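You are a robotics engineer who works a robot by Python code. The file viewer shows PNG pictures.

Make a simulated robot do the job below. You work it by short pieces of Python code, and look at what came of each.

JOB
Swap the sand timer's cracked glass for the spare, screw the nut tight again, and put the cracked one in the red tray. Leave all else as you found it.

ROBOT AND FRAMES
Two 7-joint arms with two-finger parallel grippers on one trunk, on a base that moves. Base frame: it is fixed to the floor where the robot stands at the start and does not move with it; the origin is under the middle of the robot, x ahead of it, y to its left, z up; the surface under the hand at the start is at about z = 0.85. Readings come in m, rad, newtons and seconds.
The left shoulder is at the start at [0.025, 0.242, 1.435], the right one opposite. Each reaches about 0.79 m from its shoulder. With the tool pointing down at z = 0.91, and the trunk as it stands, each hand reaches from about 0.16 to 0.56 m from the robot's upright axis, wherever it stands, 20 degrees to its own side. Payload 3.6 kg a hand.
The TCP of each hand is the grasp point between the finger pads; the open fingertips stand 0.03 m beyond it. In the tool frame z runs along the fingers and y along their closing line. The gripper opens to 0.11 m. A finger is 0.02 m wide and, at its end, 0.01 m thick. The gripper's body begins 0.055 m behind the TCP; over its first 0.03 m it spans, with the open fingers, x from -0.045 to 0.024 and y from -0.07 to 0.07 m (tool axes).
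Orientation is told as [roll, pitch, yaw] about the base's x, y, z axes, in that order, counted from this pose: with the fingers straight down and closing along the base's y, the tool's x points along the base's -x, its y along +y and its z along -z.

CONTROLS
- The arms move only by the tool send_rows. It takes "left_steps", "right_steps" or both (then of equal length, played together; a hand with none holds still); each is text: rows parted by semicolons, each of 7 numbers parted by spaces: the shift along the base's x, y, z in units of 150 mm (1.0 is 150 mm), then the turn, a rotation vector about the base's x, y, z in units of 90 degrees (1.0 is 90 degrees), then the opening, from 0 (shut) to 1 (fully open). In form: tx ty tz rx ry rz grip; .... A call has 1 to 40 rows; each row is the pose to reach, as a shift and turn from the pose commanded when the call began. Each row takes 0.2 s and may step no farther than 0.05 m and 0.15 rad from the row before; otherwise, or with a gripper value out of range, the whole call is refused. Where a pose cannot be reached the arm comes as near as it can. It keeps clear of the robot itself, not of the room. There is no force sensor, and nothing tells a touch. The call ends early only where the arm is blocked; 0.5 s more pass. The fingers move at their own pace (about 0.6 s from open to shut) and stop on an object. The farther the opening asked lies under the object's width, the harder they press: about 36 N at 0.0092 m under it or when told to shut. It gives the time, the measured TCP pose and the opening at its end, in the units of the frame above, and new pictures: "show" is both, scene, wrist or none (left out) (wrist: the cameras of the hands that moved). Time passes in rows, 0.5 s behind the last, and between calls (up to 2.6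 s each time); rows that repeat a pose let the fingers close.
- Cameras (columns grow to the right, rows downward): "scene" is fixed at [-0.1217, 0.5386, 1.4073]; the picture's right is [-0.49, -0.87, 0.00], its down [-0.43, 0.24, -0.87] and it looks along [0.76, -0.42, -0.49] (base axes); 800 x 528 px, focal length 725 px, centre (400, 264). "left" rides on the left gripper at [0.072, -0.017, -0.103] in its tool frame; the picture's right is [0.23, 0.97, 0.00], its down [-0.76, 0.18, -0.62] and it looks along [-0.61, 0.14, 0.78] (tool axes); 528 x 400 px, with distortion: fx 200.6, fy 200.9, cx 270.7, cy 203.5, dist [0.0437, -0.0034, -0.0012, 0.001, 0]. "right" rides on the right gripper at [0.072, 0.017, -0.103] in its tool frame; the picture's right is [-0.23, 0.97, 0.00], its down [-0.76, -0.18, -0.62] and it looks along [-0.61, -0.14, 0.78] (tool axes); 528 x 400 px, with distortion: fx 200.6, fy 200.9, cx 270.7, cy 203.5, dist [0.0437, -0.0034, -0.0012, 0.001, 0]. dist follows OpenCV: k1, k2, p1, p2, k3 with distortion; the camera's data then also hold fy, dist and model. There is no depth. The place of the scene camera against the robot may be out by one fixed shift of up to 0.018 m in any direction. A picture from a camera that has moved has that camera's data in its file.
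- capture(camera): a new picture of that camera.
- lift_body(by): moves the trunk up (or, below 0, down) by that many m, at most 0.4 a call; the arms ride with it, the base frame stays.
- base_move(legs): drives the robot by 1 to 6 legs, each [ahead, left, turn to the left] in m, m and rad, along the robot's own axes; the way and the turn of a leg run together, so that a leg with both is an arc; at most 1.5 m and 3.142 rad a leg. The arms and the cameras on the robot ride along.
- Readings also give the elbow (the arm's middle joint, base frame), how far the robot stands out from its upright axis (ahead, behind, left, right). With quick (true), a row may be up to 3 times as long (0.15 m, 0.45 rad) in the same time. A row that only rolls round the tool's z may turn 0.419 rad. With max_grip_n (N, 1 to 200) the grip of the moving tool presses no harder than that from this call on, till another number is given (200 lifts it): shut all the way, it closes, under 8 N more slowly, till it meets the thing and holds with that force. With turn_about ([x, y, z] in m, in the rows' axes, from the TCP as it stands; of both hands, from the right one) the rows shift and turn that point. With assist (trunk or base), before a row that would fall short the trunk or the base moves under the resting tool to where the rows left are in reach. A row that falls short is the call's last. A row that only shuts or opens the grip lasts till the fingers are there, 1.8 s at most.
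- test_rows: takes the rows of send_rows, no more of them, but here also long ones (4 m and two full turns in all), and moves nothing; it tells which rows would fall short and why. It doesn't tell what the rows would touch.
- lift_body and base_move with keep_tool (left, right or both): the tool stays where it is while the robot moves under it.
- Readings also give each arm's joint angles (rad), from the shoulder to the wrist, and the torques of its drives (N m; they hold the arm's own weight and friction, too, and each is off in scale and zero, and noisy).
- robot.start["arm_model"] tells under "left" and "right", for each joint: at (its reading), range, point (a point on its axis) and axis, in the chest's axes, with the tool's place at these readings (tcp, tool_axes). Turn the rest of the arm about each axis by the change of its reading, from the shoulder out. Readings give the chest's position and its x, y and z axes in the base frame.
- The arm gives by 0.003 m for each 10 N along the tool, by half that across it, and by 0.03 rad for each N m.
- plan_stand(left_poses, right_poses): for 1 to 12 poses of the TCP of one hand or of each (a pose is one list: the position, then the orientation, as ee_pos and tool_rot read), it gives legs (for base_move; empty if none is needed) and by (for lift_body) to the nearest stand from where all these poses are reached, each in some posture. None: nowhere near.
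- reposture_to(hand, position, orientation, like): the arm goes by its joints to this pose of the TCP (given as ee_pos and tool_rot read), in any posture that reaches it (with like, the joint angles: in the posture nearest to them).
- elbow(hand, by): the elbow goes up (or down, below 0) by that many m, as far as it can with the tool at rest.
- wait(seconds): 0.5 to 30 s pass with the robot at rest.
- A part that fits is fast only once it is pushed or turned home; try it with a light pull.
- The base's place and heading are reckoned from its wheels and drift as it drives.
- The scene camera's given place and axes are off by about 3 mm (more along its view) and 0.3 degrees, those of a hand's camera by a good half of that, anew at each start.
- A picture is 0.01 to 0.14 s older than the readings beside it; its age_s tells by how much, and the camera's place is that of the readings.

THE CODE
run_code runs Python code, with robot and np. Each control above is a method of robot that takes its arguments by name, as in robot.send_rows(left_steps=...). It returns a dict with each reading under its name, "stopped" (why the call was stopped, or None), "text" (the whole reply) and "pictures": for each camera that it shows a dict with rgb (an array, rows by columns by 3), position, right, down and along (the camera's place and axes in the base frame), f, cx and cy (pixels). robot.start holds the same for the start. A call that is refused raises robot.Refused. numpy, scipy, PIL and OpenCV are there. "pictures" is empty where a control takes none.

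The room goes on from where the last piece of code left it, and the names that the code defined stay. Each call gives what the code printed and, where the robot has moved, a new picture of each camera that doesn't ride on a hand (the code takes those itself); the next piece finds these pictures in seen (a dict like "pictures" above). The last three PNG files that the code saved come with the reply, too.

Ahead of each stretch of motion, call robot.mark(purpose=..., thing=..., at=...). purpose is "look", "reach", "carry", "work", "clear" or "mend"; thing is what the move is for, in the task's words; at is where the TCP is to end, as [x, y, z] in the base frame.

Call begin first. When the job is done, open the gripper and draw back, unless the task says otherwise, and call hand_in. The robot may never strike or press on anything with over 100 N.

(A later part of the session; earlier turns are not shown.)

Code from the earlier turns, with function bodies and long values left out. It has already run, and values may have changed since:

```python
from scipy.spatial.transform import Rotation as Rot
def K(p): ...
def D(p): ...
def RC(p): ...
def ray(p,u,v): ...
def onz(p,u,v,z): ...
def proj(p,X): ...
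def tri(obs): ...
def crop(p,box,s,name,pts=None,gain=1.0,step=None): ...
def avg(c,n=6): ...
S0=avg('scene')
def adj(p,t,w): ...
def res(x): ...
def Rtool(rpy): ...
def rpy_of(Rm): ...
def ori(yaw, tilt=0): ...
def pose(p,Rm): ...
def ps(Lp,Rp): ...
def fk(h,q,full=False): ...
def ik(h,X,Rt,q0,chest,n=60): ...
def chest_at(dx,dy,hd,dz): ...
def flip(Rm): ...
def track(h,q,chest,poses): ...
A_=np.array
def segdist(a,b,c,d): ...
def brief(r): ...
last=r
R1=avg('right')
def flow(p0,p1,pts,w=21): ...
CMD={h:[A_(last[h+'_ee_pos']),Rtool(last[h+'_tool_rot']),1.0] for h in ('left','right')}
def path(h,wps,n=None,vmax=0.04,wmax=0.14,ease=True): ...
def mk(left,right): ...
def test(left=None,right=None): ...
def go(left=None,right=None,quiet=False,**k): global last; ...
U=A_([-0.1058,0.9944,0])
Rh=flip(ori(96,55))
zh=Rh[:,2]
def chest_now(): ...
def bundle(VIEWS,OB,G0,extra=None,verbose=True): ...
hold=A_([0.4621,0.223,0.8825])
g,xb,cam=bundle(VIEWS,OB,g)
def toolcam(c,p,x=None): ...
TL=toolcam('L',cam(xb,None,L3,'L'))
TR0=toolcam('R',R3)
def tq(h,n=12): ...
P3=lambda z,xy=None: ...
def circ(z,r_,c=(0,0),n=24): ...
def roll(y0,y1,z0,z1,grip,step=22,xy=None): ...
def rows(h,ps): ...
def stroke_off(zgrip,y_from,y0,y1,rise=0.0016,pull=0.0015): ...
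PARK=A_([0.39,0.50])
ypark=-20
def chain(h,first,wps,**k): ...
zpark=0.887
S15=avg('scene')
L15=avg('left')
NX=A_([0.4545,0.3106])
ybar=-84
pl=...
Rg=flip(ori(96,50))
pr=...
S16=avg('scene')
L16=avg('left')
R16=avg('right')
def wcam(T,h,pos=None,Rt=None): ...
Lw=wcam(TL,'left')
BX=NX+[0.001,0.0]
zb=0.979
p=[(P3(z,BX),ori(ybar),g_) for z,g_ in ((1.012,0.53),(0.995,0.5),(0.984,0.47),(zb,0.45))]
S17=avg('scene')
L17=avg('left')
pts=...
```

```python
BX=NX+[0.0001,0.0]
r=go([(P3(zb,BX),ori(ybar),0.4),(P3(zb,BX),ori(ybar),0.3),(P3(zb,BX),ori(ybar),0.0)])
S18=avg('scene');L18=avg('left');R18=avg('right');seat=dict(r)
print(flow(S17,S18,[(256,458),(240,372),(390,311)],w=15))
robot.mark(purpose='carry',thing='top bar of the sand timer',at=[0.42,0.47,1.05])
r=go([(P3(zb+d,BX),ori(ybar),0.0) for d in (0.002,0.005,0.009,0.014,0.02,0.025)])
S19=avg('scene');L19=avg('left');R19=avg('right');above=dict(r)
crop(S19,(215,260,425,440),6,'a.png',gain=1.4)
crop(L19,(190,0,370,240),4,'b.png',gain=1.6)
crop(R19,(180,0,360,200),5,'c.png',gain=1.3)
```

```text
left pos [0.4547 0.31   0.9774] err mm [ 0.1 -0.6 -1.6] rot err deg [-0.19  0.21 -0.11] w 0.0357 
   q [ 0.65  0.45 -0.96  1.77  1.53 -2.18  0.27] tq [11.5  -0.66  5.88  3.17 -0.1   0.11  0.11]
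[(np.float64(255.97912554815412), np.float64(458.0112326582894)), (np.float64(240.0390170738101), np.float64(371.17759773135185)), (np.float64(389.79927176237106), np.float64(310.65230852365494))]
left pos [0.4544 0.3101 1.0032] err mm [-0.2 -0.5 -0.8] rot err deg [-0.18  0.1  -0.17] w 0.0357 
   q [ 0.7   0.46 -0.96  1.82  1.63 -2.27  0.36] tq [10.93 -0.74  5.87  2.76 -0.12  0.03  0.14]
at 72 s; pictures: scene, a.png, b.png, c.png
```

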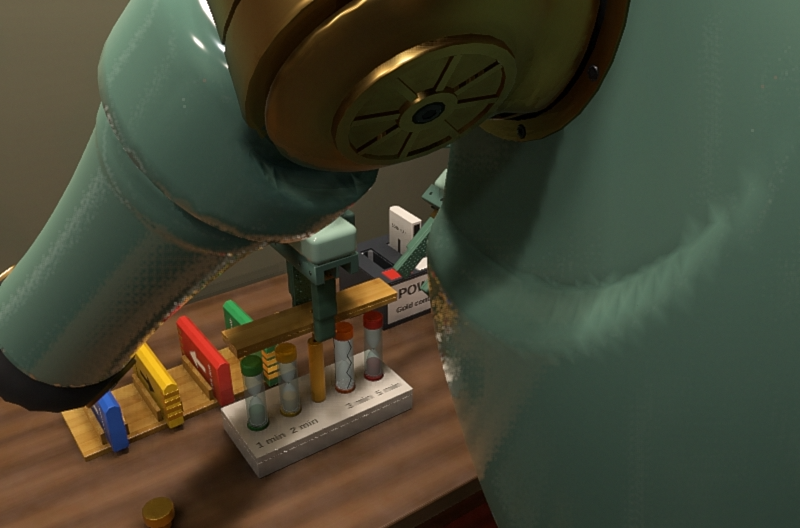

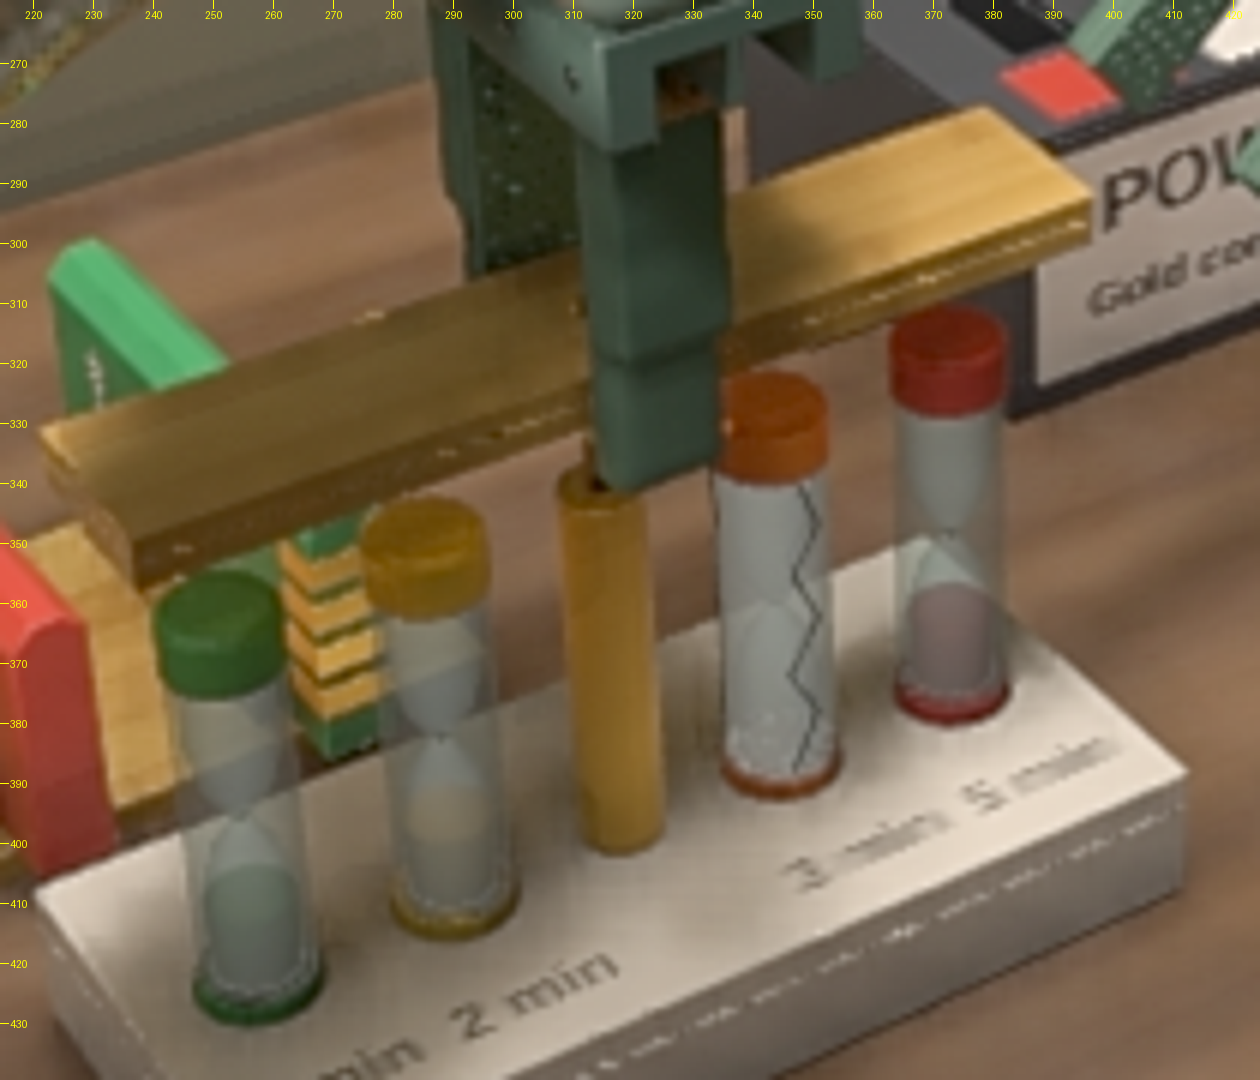

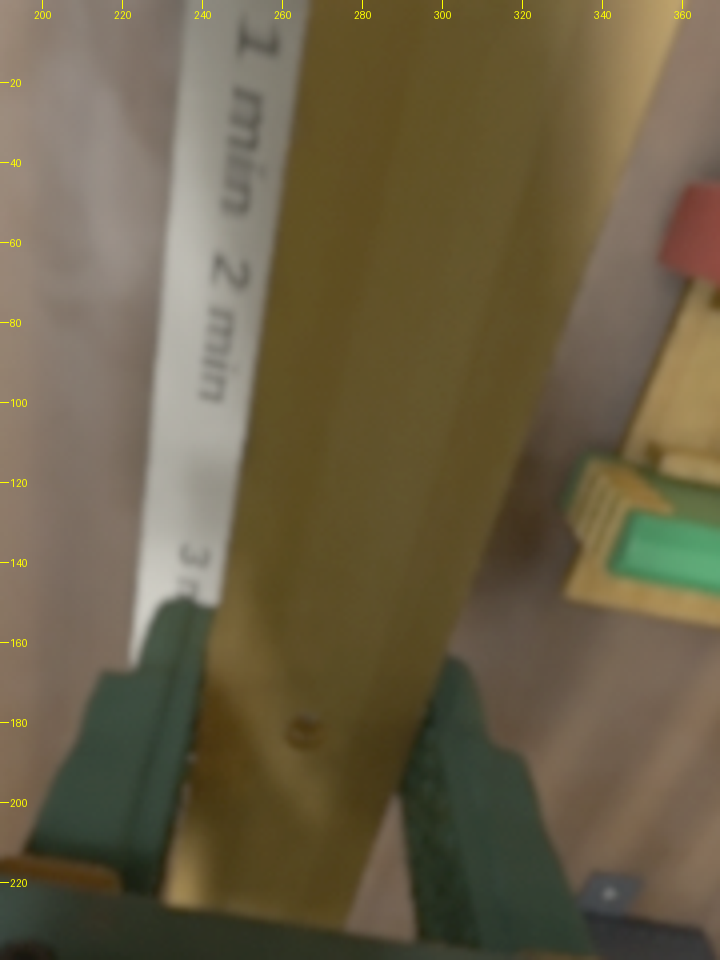

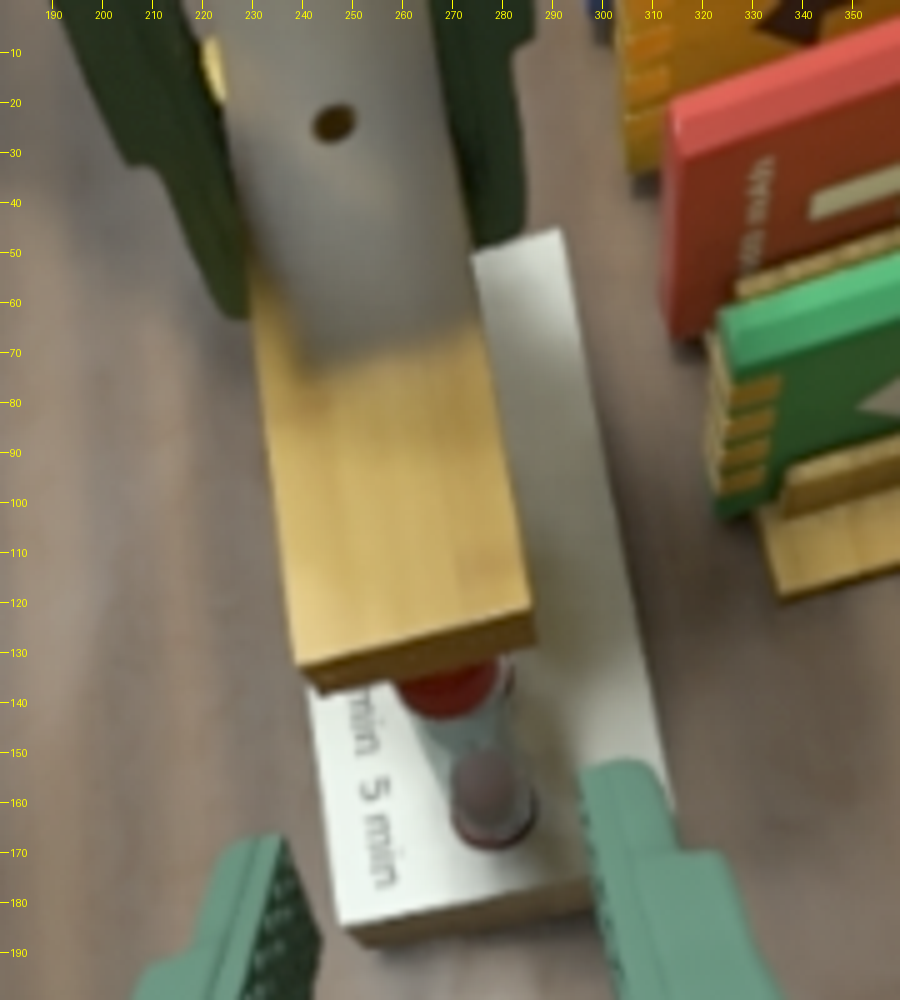

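```python
ASIDE=A_([0.425,0.51,1.025])
pl=path('left',[(P3(1.018,BX+[-0.001,0.008]),ori(ybar),0),([0.44,0.40,1.03],ori(ybar),0),(ASIDE,ori(ybar),0)],vmax=0.035)
r=go(pl)
S20=avg('scene');R20=avg('right')
Sc=cam(xb,'S0')
post=A_([0.4537,0.3097,0])
for n,d in dict(g1=0.072,g2=0.034,g3=-0.034,g5=-0.072).items(): print(n,post+d*U,proj(Sc,[post+d*U+[0,0,z] for z in (0.8796,0.96,0.962)]).ravel())
def circw(c,r_,n=20): return [A_(c)+[r_*np.cos(a),r_*np.sin(a),0] for a in np.linspace(0,2*np.pi,n,endpoint=False)]
g3=post-0.034*U;g5=post-0.072*U
cp=circw(g3+[0,0,0.961],0.011)+circw(g5+[0,0,0.961],0.011)+circw(g3+[0,0,0.8796],0.011)
crop(S20,(300,300,400,405),10,'a.png',pts=proj(Sc,cp),gain=1.3)
R20c=cam(xb,None,R20,'R')
crop(R20,(215,20,325,180),7,'b.png',pts=proj(R20c,cp),gain=1.3)
```

```text
left pos [0.4253 0.5099 1.0245] err mm [ 0.3 -0.1 -0.5] rot err deg [ 0.13 -0.1   0.35] w 0.0357 
   q [ 0.43  0.99 -0.62  2.    1.71 -2.04 -0.08] tq [ 8.9   5.84  6.68  1.77 -0.09  0.05  0.15]
g1 [0.4461 0.3813 0.    ] [257.7456 423.5634 250.2288 361.5726 250.0312 359.9434]
g2 [0.4501 0.3435 0.    ] [290.2484 409.654  284.6694 348.5298 284.523  346.9256]
g3 [0.4573 0.2759 0.    ] [344.5758 386.4048 342.0276 326.8079 341.9609 325.2475]
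g5 [0.4613 0.2381 0.    ] [372.9795 374.2496 371.9127 315.4903 371.8848 313.9536]
at 74 s; pictures: scene, a.png, b.png
```

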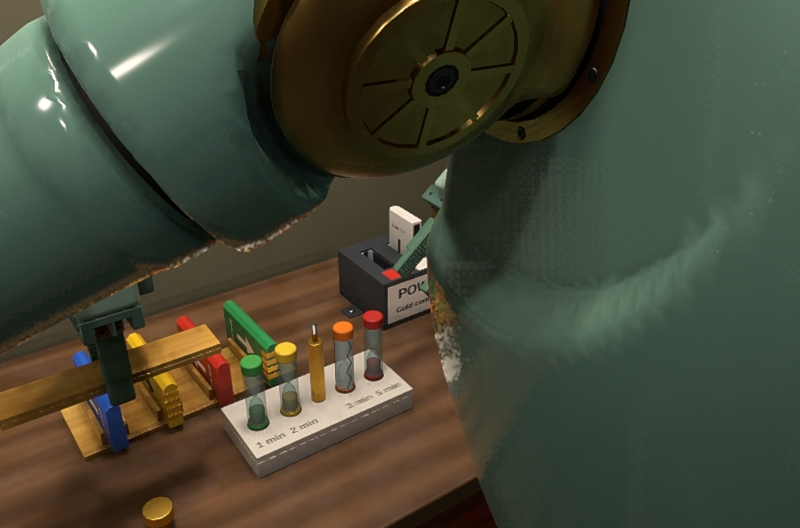

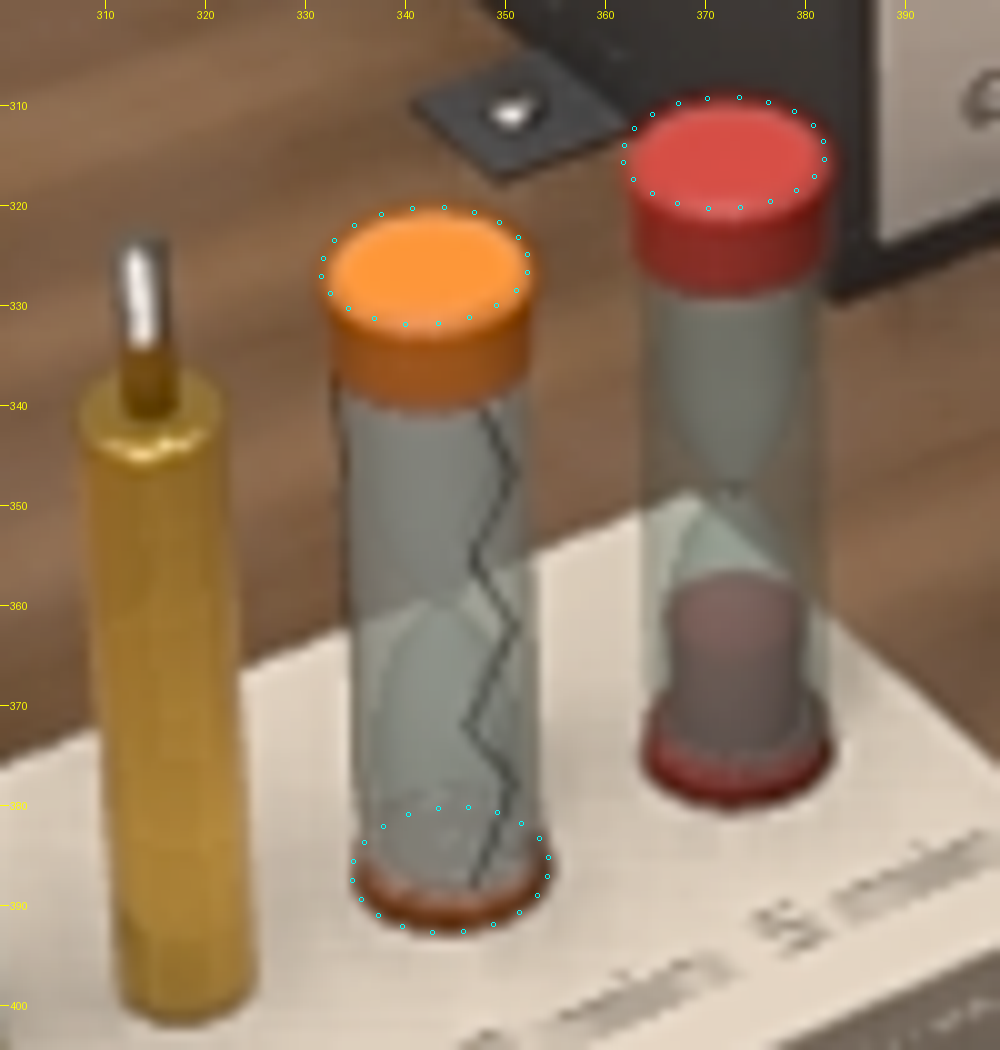

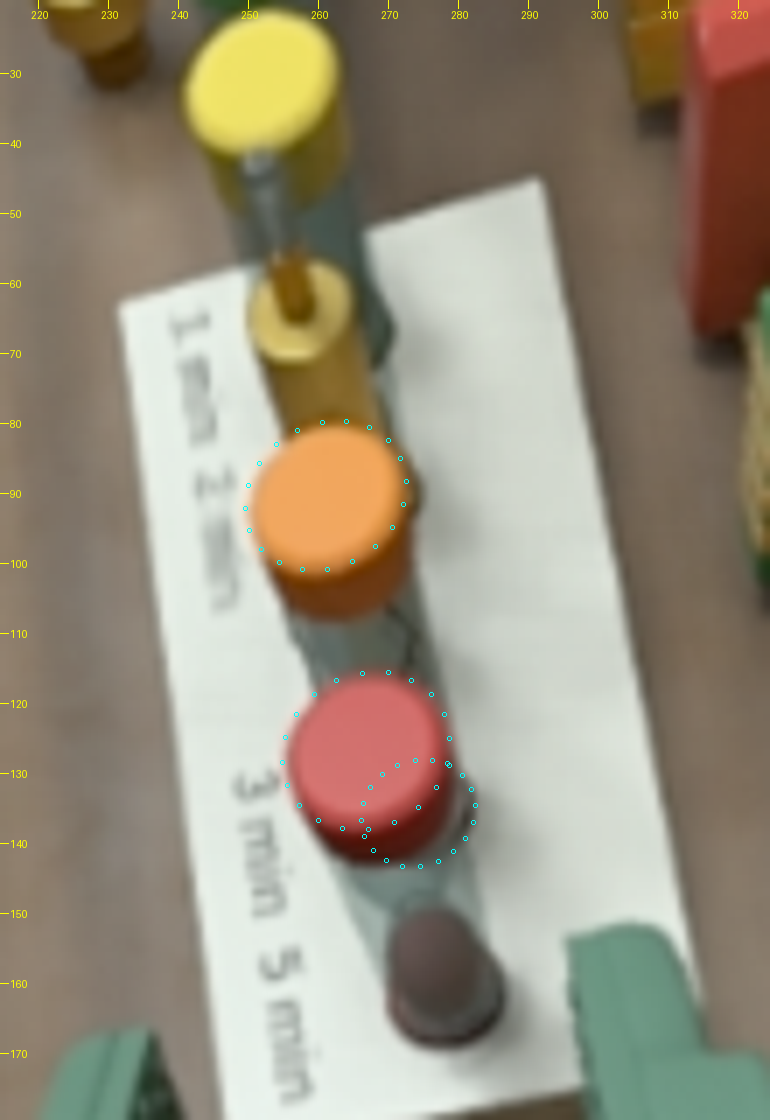

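```python
G3=A_([0.4573,0.2756]);zg_=Rg[:,2]
tg=A_([*G3,0.950])-0.023*zg_
robot.mark(purpose='reach',thing='cracked glass',at=tg.tolist())
pr=path('right',[(tg-0.05*zg_+[0,0,0.004],Rg,0.38),(tg,Rg,0.36)],vmax=0.02)
r=go(right=pr)
S21=avg('scene');R21=avg('right')
TR=dict(TR0);TR['position']=A_([0.072,0.017,-0.103])+(TR0['position']*0)
Rt=Rtool(r['right_tool_rot']);Rw=wcam(TR,'right',A_(r['right_ee_pos']),Rt)
w=r['right_width']/2
pts=[[a,b,z] for a in (-0.01,0.01) for b in (-w,w) for z in (0.03,)]
crop(R21,(215,120,335,240),9,'a.png',pts=list(proj(TR,pts))+list(proj(Rw,circw([*G3,0.9606],0.011))),gain=1.3)
crop(S21,(300,270,420,405),8,'b.png',gain=1.3)
```

```text
right pos [0.4606 0.2577 0.9644] err mm [ 1.5 -0.4 -0.4] rot err deg [ 0.1  -0.17  0.13] w 0.0401 
   q [ 0.8   0.28 -1.3   1.36  1.76 -0.92  2.4 ] tq [12.84 -2.44  4.96  4.08  0.39  0.56 -0.04]
at 76 s; pictures: scene, a.png, b.png
```

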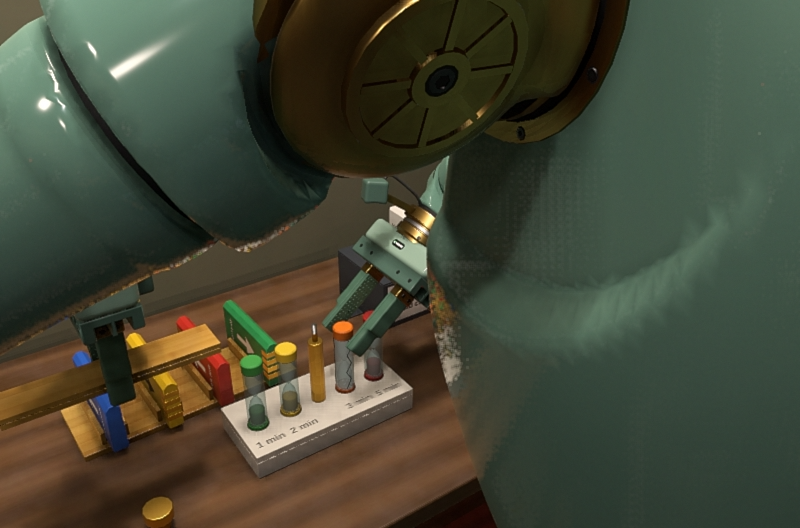

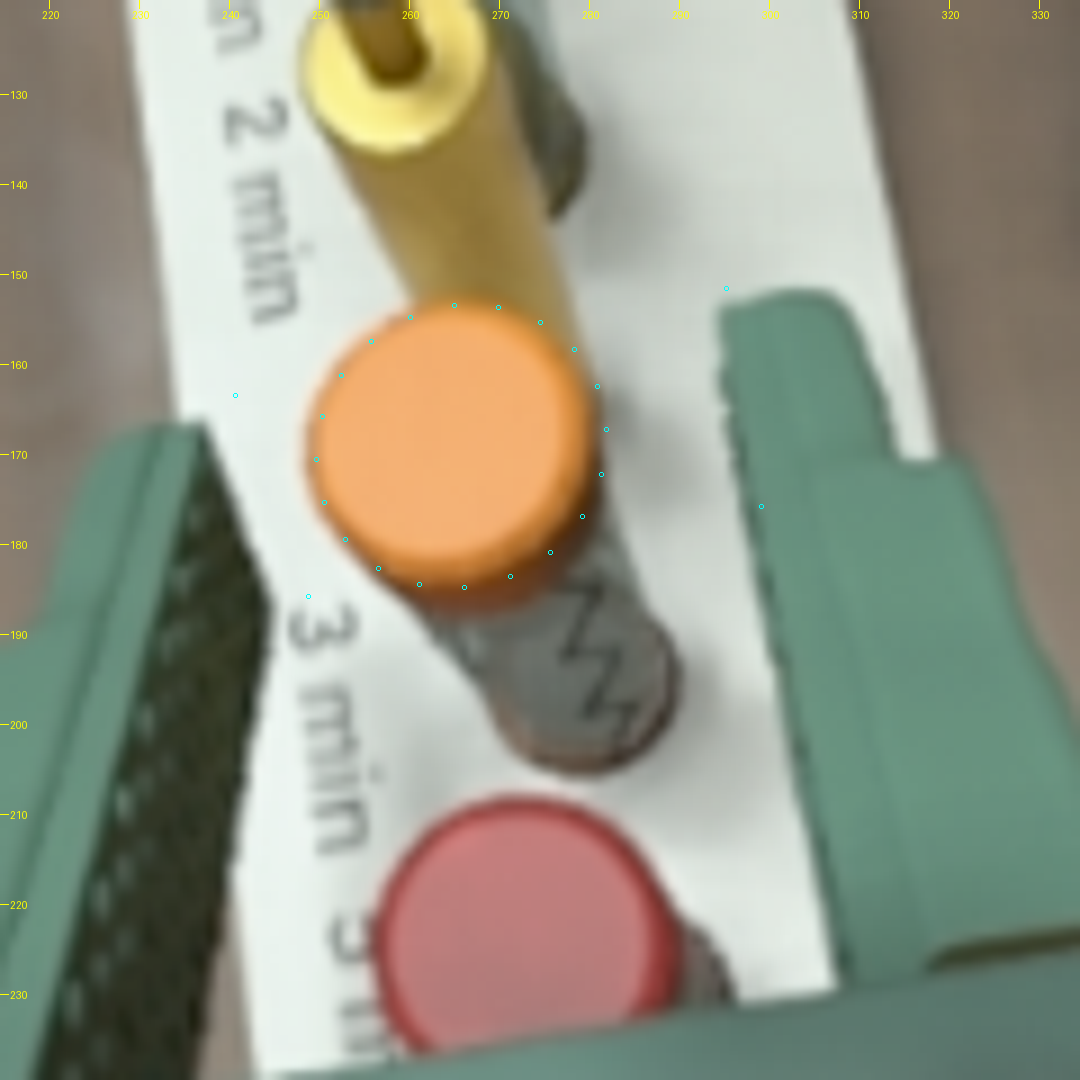

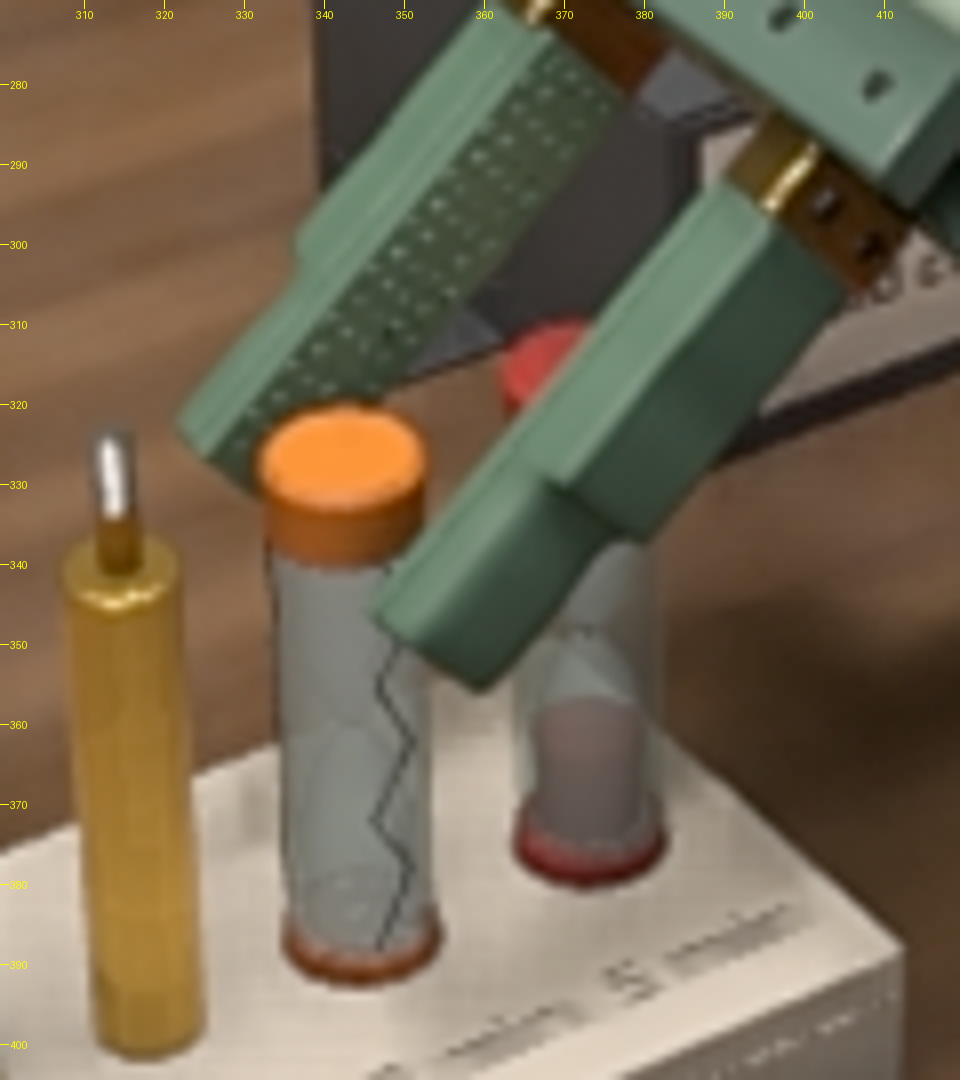

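```python
TR['position']=A_([0.0722,0.0186,-0.1028])
tg2=tg+[-0.0008,0,0]
r=go(right=[(tg2,Rg,0.3),(tg2,Rg,0.0)],max_grip_n=12)
S22=avg('scene',3);R22=avg('right',3)
print(flow(S21,S22,[(344,388),(373,376)],w=15))
if 0.017<r['right_width']<0.024:
    robot.mark(purpose='carry',thing='cracked glass',at=[0.435,-0.02,0.885])
    r=go(right=[(tg2+[0,0,d],Rg,0.0) for d in (0.004,0.011,0.024,0.045,0.07,0.095,0.11)])
S23=avg('scene');R23=avg('right')
crop(S23,(300,180,440,405),5,'a.png',gain=1.3)
crop(R23,(200,60,360,240),6,'b.png',gain=1.3)
```

```text
right pos [0.4598 0.2567 0.9645] err mm [ 1.5 -1.4 -0.3] rot err deg [-0.08 -0.16 -0.06] w 0.0213 
   q [ 0.8   0.28 -1.3   1.37  1.76 -0.92  2.41] tq [13.47 -1.74  4.97  5.25  0.45  0.65 -0.04]
[(np.float64(343.8573719114065), np.float64(388.18051482737064)), (np.float64(372.86651834845543), np.float64(376.0914228633046))]
right pos [0.4593 0.2578 1.0751] err mm [ 1.  -0.3  0.3] rot err deg [-0.08 -0.16 -0.06] w 0.0209 
   q [ 0.99  0.37 -1.31  1.65  1.76 -1.02  2.76] tq [14.12 -1.42  6.46  3.55  0.42  0.61 -0.08]
at 79 s; pictures: scene, a.png, b.png
```

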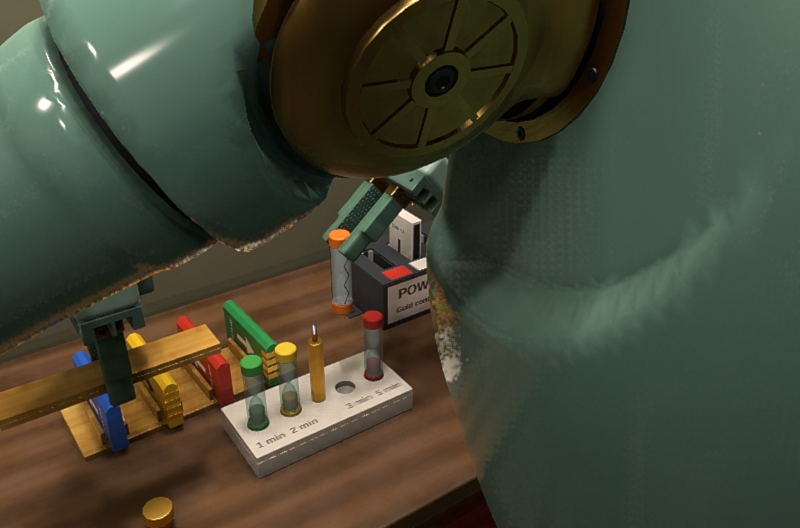

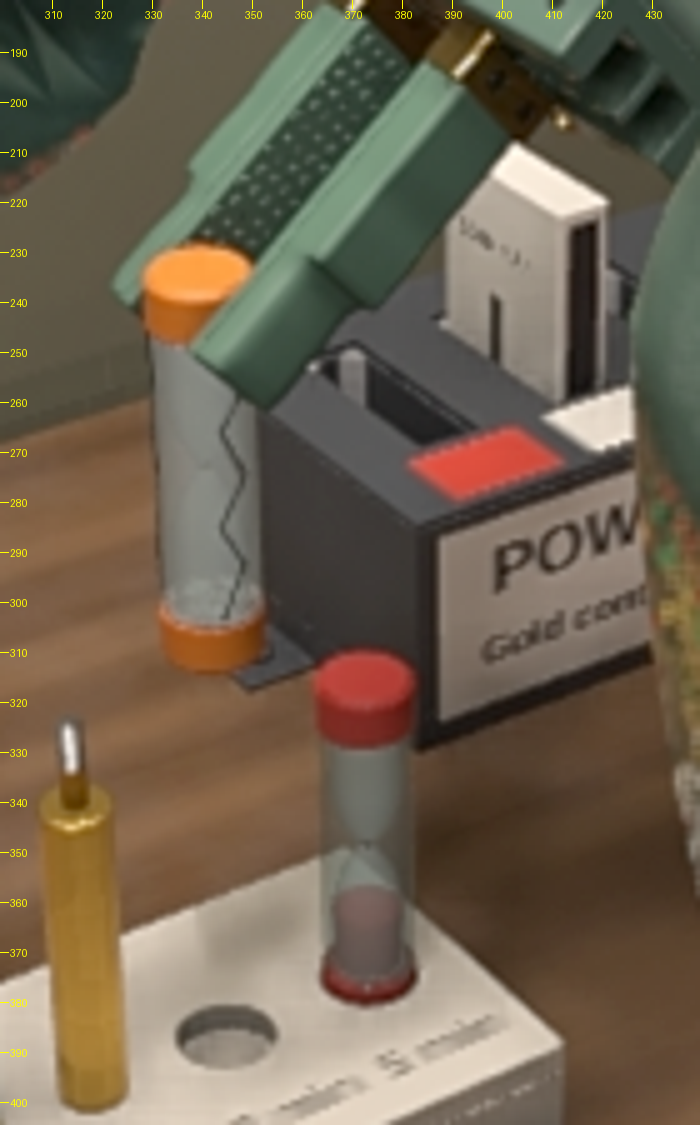

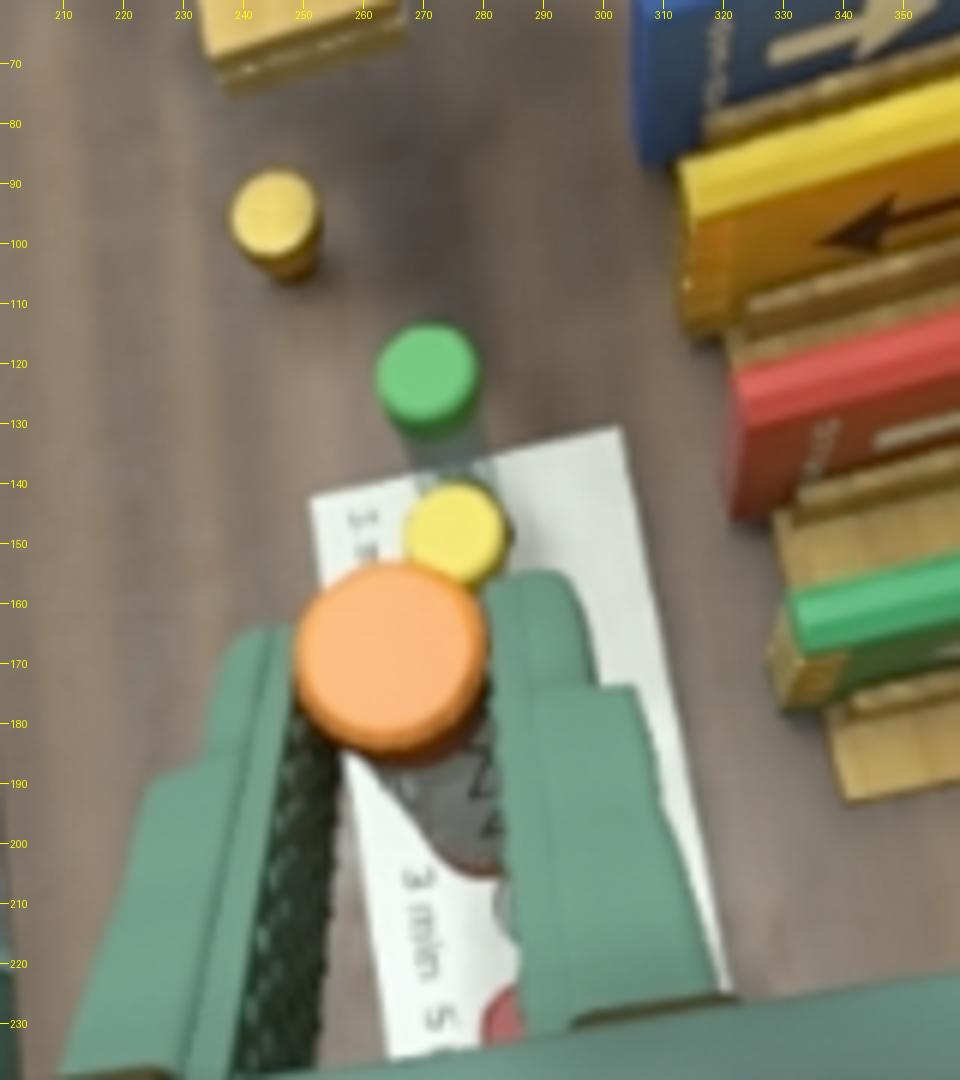

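```python
R0c=cam(xb,'R0')
print('baseboard foot',[onz(R0c,u,v,0) for u,v in [(166,0),(186,45),(204,82)]],'top',[onz(R0c,u,v,0.08) for u,v in [(157,0),(178,45)]])
print('tray floor corner',tri([(R0c,246,203),(Sc,559,319)]))
print('tray rim',[onz(R0c,a,b,0.872) for a,b in [(223,153),(335,135),(333,202),(243,214)]])
print('spare',onz(Sc,574.5,270,0.877),onz(R0c,215,243,0.877))
Rp=ori(86,40)
def rz(Rm,deg): return Rm@Rot.from_euler('z',deg,degrees=True).as_matrix()
Cp=A_([0.4345,-0.012,0.867]);tp=Cp-0.023*Rp[:,2]
pr=path('right',[([0.455,0.16,1.075],rz(Rg,-45),0),([0.44,0.05,1.03],rz(flip(ori(92,46)),-105),0),([0.434,-0.02,0.96],rz(flip(ori(88,42)),-160),0),(tp+[0,0,0.035],Rp,0)])
test(right=pr)
gl=Rg.T@(A_([*G3,0.8716])-tg)
for (q,e,p),x in zip(track('right',last['right_joint angles'],chest_now(),[x[:2] for x in pr]),pr): print(q.round(2),round(e,4),'tcp',x[0].round(3),'elb',p[3].round(3),'wr',p[5].round(3),'glass end',(x[0]+x[1]@gl).round(3),'cam',(x[0]+x[1]@TR['position']).round(3))
print(last['right_elbow'])
crop(S0,(500,270,625,400),8,'a.png',gain=1.3)
```

```text
baseboard foot [array([ 0.0788, -0.3282,  0.    ]), array([ 0.2148, -0.3199,  0.    ]), array([ 0.3556, -0.3041, -0.    ])] top [array([ 0.0862, -0.3334,  0.08  ]), array([ 0.2124, -0.3255,  0.08  ])]
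tray floor corner (array([ 0.4774, -0.0509,  0.8537]), [0.0012, 0.0012])
tray rim [array([ 0.3758, -0.0484,  0.872 ]), array([0.3863, 0.0996, 0.872 ]), array([0.4959, 0.093 , 0.872 ]), array([ 0.4869, -0.0567,  0.872 ])]
spare [ 0.5381 -0.1283  0.877 ] [ 0.54   -0.1288  0.877 ]
0 22 every row is in reach
[ 0.98  0.39 -1.3   1.67  1.77 -1.03  2.67] 0.0001 tcp [0.458 0.248 1.075] elb [ 0.34  -0.154  1.196] wr [0.474 0.103 1.197] glass end [0.461 0.266 0.982] cam [0.474 0.218 1.197]
[ 0.96  0.45 -1.27  1.71  1.79 -1.05  2.51] 0.0002 tcp [0.458 0.229 1.075] elb [ 0.334 -0.17   1.195] wr [0.473 0.084 1.197] glass end [0.469 0.249 0.983] cam [0.463 0.198 1.198]
[ 0.94  0.49 -1.25  1.74  1.82 -1.07  2.34] 0.0002 tcp [0.457 0.21  1.075] elb [ 0.326 -0.184  1.195] wr [0.473 0.066 1.197] glass end [0.477 0.233 0.985] cam [0.452 0.178 1.198]
[ 0.92  0.54 -1.22  1.76  1.84 -1.09  2.17] 0.0002 tcp [0.457 0.192 1.075] elb [ 0.318 -0.198  1.195] wr [0.472 0.047 1.197] glass end [0.484 0.218 0.988] cam [0.441 0.158 1.196]
[ 0.9   0.59 -1.19  1.78  1.87 -1.11  1.99] 0.0002 tcp [0.456 0.174 1.075] elb [ 0.31  -0.211  1.195] wr [0.471 0.03  1.197] glass end [0.49  0.204 0.992] cam [0.43  0.137 1.193]
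[ 0.88  0.63 -1.16  1.8   1.9  -1.13  1.82] 0.0001 tcp [0.455 0.157 1.075] elb [ 0.301 -0.222  1.195] wr [0.47  0.013 1.198] glass end [0.495 0.191 0.996] cam [0.42  0.115 1.19 ]
[ 0.86  0.67 -1.14  1.82  1.91 -1.15  1.66] 0.0001 tcp [0.453 0.14  1.073] elb [ 0.293 -0.233  1.196] wr [ 0.468 -0.003  1.197] glass end [0.499 0.178 0.999] cam [0.409 0.095 1.183]
[ 0.83  0.71 -1.11  1.84  1.92 -1.17  1.5 ] 0.0002 tcp [0.451 0.123 1.068] elb [ 0.283 -0.244  1.196] wr [ 0.464 -0.018  1.195] glass end [0.501 0.165 0.999] cam [0.399 0.073 1.173]
[ 0.79  0.75 -1.08  1.85  1.93 -1.18  1.32] 0.0002 tcp [0.449 0.106 1.062] elb [ 0.272 -0.254  1.195] wr [ 0.461 -0.034  1.19 ] glass end [0.502 0.153 0.999] cam [0.39  0.052 1.16 ]
[ 0.75  0.78 -1.06  1.86  1.93 -1.18  1.15] 0.0002 tcp [0.446 0.09  1.054] elb [ 0.261 -0.263  1.194] wr [ 0.456 -0.049  1.183] glass end [0.501 0.141 0.997] cam [0.382 0.03  1.145]
[ 0.71  0.82 -1.03  1.86  1.93 -1.18  0.96] 0.0 tcp [0.443 0.074 1.045] elb [ 0.25  -0.27   1.193] wr [ 0.452 -0.064  1.175] glass end [0.5   0.131 0.994] cam [0.375 0.008 1.129]
[ 0.66  0.84 -1.    1.86  1.93 -1.18  0.77] 0.0 tcp [0.441 0.06  1.036] elb [ 0.239 -0.277  1.191] wr [ 0.448 -0.077  1.168] glass end [0.498 0.122 0.992] cam [ 0.37  -0.013  1.113]
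[ 0.63  0.86 -0.97  1.86  1.93 -1.18  0.59] 0.0002 tcp [0.44  0.046 1.028] elb [ 0.23  -0.282  1.191] wr [ 0.444 -0.09   1.16 ] glass end [0.495 0.113 0.989] cam [ 0.368 -0.033  1.096]
[ 0.59  0.88 -0.95  1.84  1.93 -1.19  0.41] 0.0002 tcp [0.438 0.033 1.019] elb [ 0.222 -0.286  1.19 ] wr [ 0.442 -0.102  1.153] glass end [0.49  0.105 0.985] cam [ 0.368 -0.053  1.081]
[ 0.56  0.9  -0.92  1.83  1.93 -1.19  0.22] 0.0002 tcp [0.437 0.019 1.009] elb [ 0.215 -0.29   1.189] wr [ 0.44  -0.113  1.145] glass end [0.485 0.096 0.98 ] cam [ 0.369 -0.073  1.064]
[ 0.52  0.91 -0.89  1.8   1.93 -1.19  0.04] 0.0002 tcp [0.436 0.006 0.998] elb [ 0.207 -0.292  1.188] wr [ 0.437 -0.125  1.136] glass end [0.479 0.087 0.973] cam [ 0.372 -0.091  1.048]
[ 0.48  0.91 -0.87  1.78  1.93 -1.19 -0.15] 0.0002 tcp [ 0.435 -0.005  0.986] elb [ 0.2   -0.293  1.185] wr [ 0.435 -0.134  1.125] glass end [0.472 0.08  0.965] cam [ 0.376 -0.108  1.03 ]
[ 0.44  0.91 -0.85  1.75  1.91 -1.18 -0.34] 0.0 tcp [ 0.434 -0.014  0.973] elb [ 0.194 -0.293  1.181] wr [ 0.432 -0.142  1.114] glass end [0.465 0.074 0.955] cam [ 0.381 -0.123  1.013]
[ 0.41  0.9  -0.82  1.72  1.89 -1.17 -0.53] 0.0 tcp [ 0.434 -0.02   0.96 ] elb [ 0.189 -0.291  1.175] wr [ 0.429 -0.147  1.101] glass end [0.457 0.07  0.943] cam [ 0.388 -0.133  0.995]
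[ 0.38  0.87 -0.81  1.68  1.86 -1.16 -0.7 ] 0.0 tcp [ 0.434 -0.024  0.943] elb [ 0.186 -0.286  1.168] wr [ 0.428 -0.149  1.086] glass end [0.449 0.068 0.926] cam [ 0.396 -0.141  0.976]
[ 0.36  0.85 -0.8   1.65  1.83 -1.15 -0.84] 0.0002 tcp [ 0.434 -0.026  0.928] elb [ 0.184 -0.28   1.161] wr [ 0.426 -0.149  1.072] glass end [0.443 0.067 0.91 ] cam [ 0.403 -0.145  0.96 ]
[ 0.35  0.83 -0.8   1.62  1.82 -1.14 -0.92] 0.0001 tcp [ 0.433 -0.027  0.92 ] elb [ 0.183 -0.277  1.157] wr [ 0.425 -0.149  1.065] glass end [0.44  0.066 0.902] cam [ 0.406 -0.147  0.952]
[0.3424, -0.1459, 1.1954]
at 79 s; pictures: scene, a.png
```

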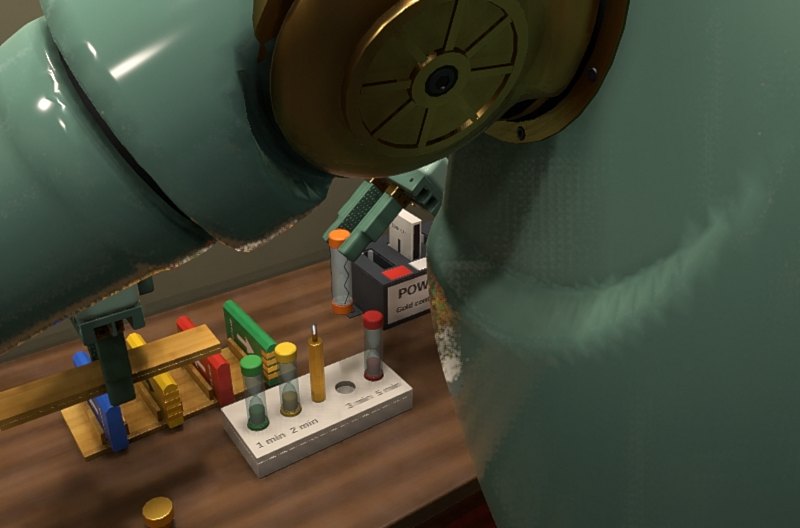

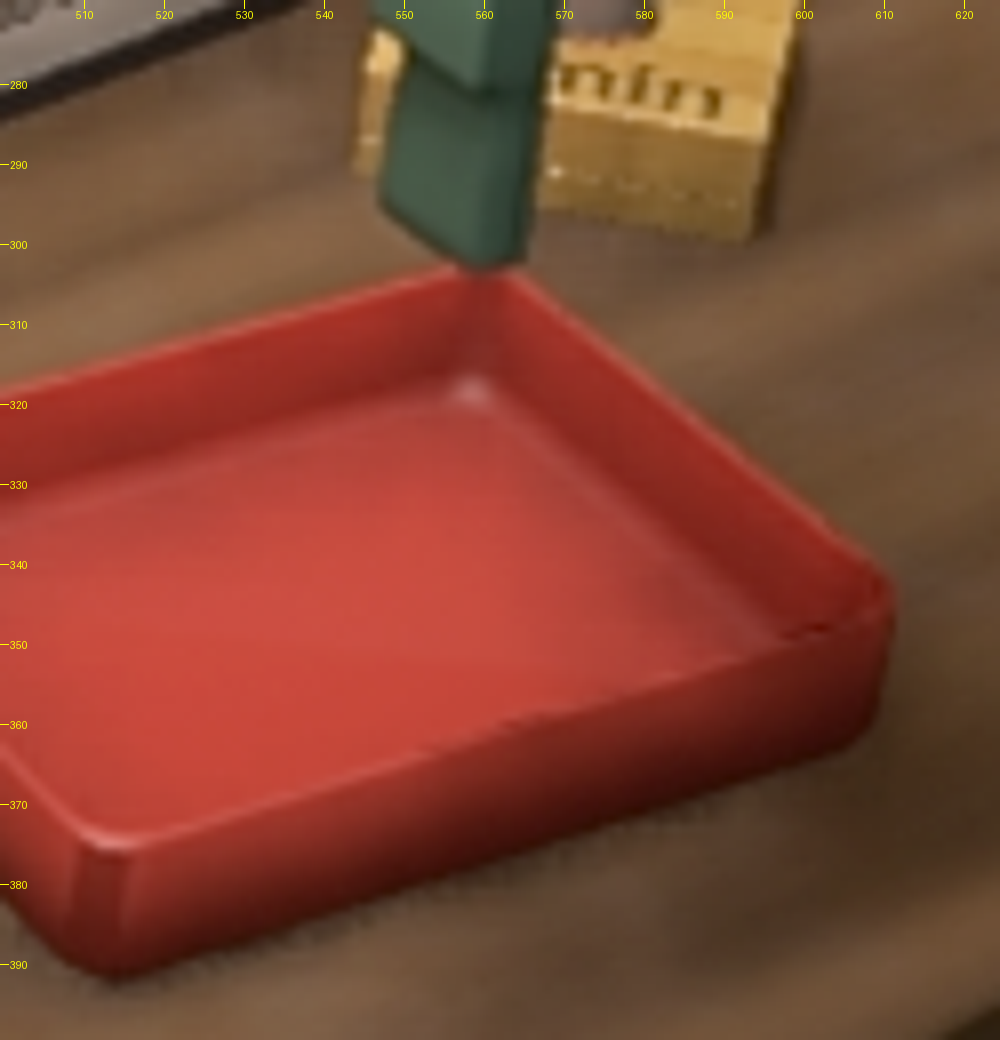

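```python
print(robot.test_rows(**mk(None,pr)).keys())
def swivel(h,q,ch,dz):
    q=A_(q,float);X,Rt,pts,axs=fk(h,q,True);z0=(ch[1]@pts[3])[2];Xw=ch[1]@X+ch[0];Rw=ch[1]@Rt
    for it in range(200):
        x,Rm,pts,axs=fk(h,q,True);J=np.vstack([np.cross(axs,x-pts).T,axs.T]);n=np.linalg.svd(J)[2][-1]
        de=(ch[1]@(np.cross(axs[:3],pts[3]-pts[:3]).T@n[:3]))[2];rem=z0+dz-(ch[1]@pts[3])[2]
        if abs(rem)<0.002 or abs(de)<0.01: break
        q=ik(h,Xw,Rw,q+n*np.clip(rem/de,-0.04,0.04),ch)[0]
    return q
ch=chest_now()
rest=[(tp,Rp),(A_([0.46,-0.06,1.0]),ori(70,20)),(A_([0.53,-0.125,1.03]),ori(55)),(A_([0.539,-0.128,0.965]),ori(55)),(A_([0.539,-0.128,1.06]),ori(55)),(A_([0.457,0.276,1.08]),ori(55)),(A_([0.457,0.276,0.965]),ori(55))]
for dz in (0,-0.04,-0.06,-0.08):
    q=swivel('right',last['right_joint angles'],ch,dz)
    o=track('right',q,ch,[x[:2] for x in pr]+rest)
    print(dz,'q',q.round(2),'min elbow y to tray',min(p[3][1] for q_,e,p in o[:len(pr)]).round(3),'max err',max(e for q_,e,p in o).round(4))
    for q_,e,p in o[len(pr):]: print('   ',q_.round(2),p[3].round(3))
crop(R1,(0,0,300,260),4,'a.png',gain=1.9)
```

```text
dict_keys(['stopped', 'text', 'every row is in reach', 'pictures'])
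0 q [ 0.99  0.37 -1.31  1.65  1.76 -1.02  2.76] min elbow y to tray -0.293 max err 0.0002
    [ 0.33  0.77 -0.8   1.5   1.81 -1.11 -1.03] [ 0.183 -0.261  1.142]
    [ 0.6   0.96 -0.91  1.9   1.59 -1.43 -0.07] [ 0.214 -0.303  1.208]
    [ 0.93  0.83 -1.04  1.58  1.75 -1.91  0.29] [ 0.281 -0.273  1.232]
    [ 0.83  0.74 -1.02  1.4   1.58 -1.75  0.12] [ 0.282 -0.252  1.203]
    [ 0.98  0.83 -1.02  1.58  1.83 -2.    0.32] [ 0.289 -0.273  1.244]
    [ 1.18 -0.1  -1.37  1.36  1.83 -2.11  1.14] [ 0.377 -0.001  1.244]
    [ 0.96 -0.14 -1.39  1.14  1.47 -1.85  0.86] [0.341 0.013 1.186]
-0.04 q [ 0.81  0.3  -1.07  1.65  1.69 -1.26  2.8 ] min elbow y to tray -0.269 max err 0.0002
    [ 0.2   0.63 -0.52  1.5   1.71 -1.34 -0.99] [ 0.16  -0.233  1.112]
    [ 0.41  0.84 -0.63  1.9   1.57 -1.64 -0.07] [ 0.197 -0.281  1.168]
    [ 0.79  0.75 -0.81  1.58  1.71 -2.08  0.31] [ 0.274 -0.259  1.202]
    [ 0.71  0.66 -0.79  1.4   1.51 -1.9   0.11] [ 0.271 -0.236  1.175]
    [ 0.85  0.75 -0.79  1.58  1.8  -2.18  0.36] [ 0.283 -0.258  1.213]
    [ 1.08 -0.13 -1.24  1.36  1.78 -2.27  1.18] [0.363 0.007 1.22 ]
    [ 0.87 -0.17 -1.24  1.14  1.36 -1.96  0.84] [0.324 0.019 1.168]
-0.06 q [ 0.73  0.25 -0.94  1.65  1.66 -1.39  2.81] min elbow y to tray -0.249 max err 0.0002
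    [ 0.14  0.53 -0.36  1.5   1.66 -1.48 -0.97] [ 0.149 -0.209  1.095]
    [ 0.33  0.74 -0.48  1.9   1.57 -1.78 -0.07] [ 0.187 -0.261  1.143]
    [ 0.72  0.7  -0.68  1.58  1.69 -2.18  0.33] [ 0.27  -0.247  1.185]
    [ 0.64  0.6  -0.65  1.4   1.46 -1.99  0.1 ] [ 0.265 -0.223  1.159]
    [ 0.78  0.69 -0.66  1.58  1.79 -2.3   0.39] [ 0.28  -0.246  1.195]
    [ 1.02 -0.15 -1.17  1.36  1.75 -2.36  1.2 ] [0.355 0.013 1.207]
    [ 0.82 -0.19 -1.16  1.14  1.3  -2.01  0.82] [0.314 0.024 1.159]
-0.08 q [ 0.63  0.17 -0.81  1.65  1.62 -1.54  2.82] min elbow y to tray -0.219 max err 0.0002
    [ 0.1   0.39 -0.18  1.5   1.6  -1.66 -0.96] [ 0.141 -0.175  1.077]
    [ 0.25  0.6  -0.31  1.9   1.56 -1.98 -0.07] [ 0.177 -0.229  1.114]
    [ 0.65  0.61 -0.53  1.58  1.67 -2.33  0.34] [ 0.265 -0.228  1.163]
    [ 0.58  0.52 -0.49  1.4   1.39 -2.1   0.08] [ 0.26  -0.202  1.14 ]
    [ 0.7   0.6  -0.5   1.58  1.77 -2.47  0.43] [ 0.278 -0.225  1.172]
    [ 0.95 -0.18 -1.07  1.36  1.72 -2.48  1.22] [0.342 0.022 1.192]
    [ 0.75 -0.22 -1.07  1.14  1.22 -2.07  0.79] [0.302 0.032 1.149]
at 79 s; pictures: scene, a.png
```

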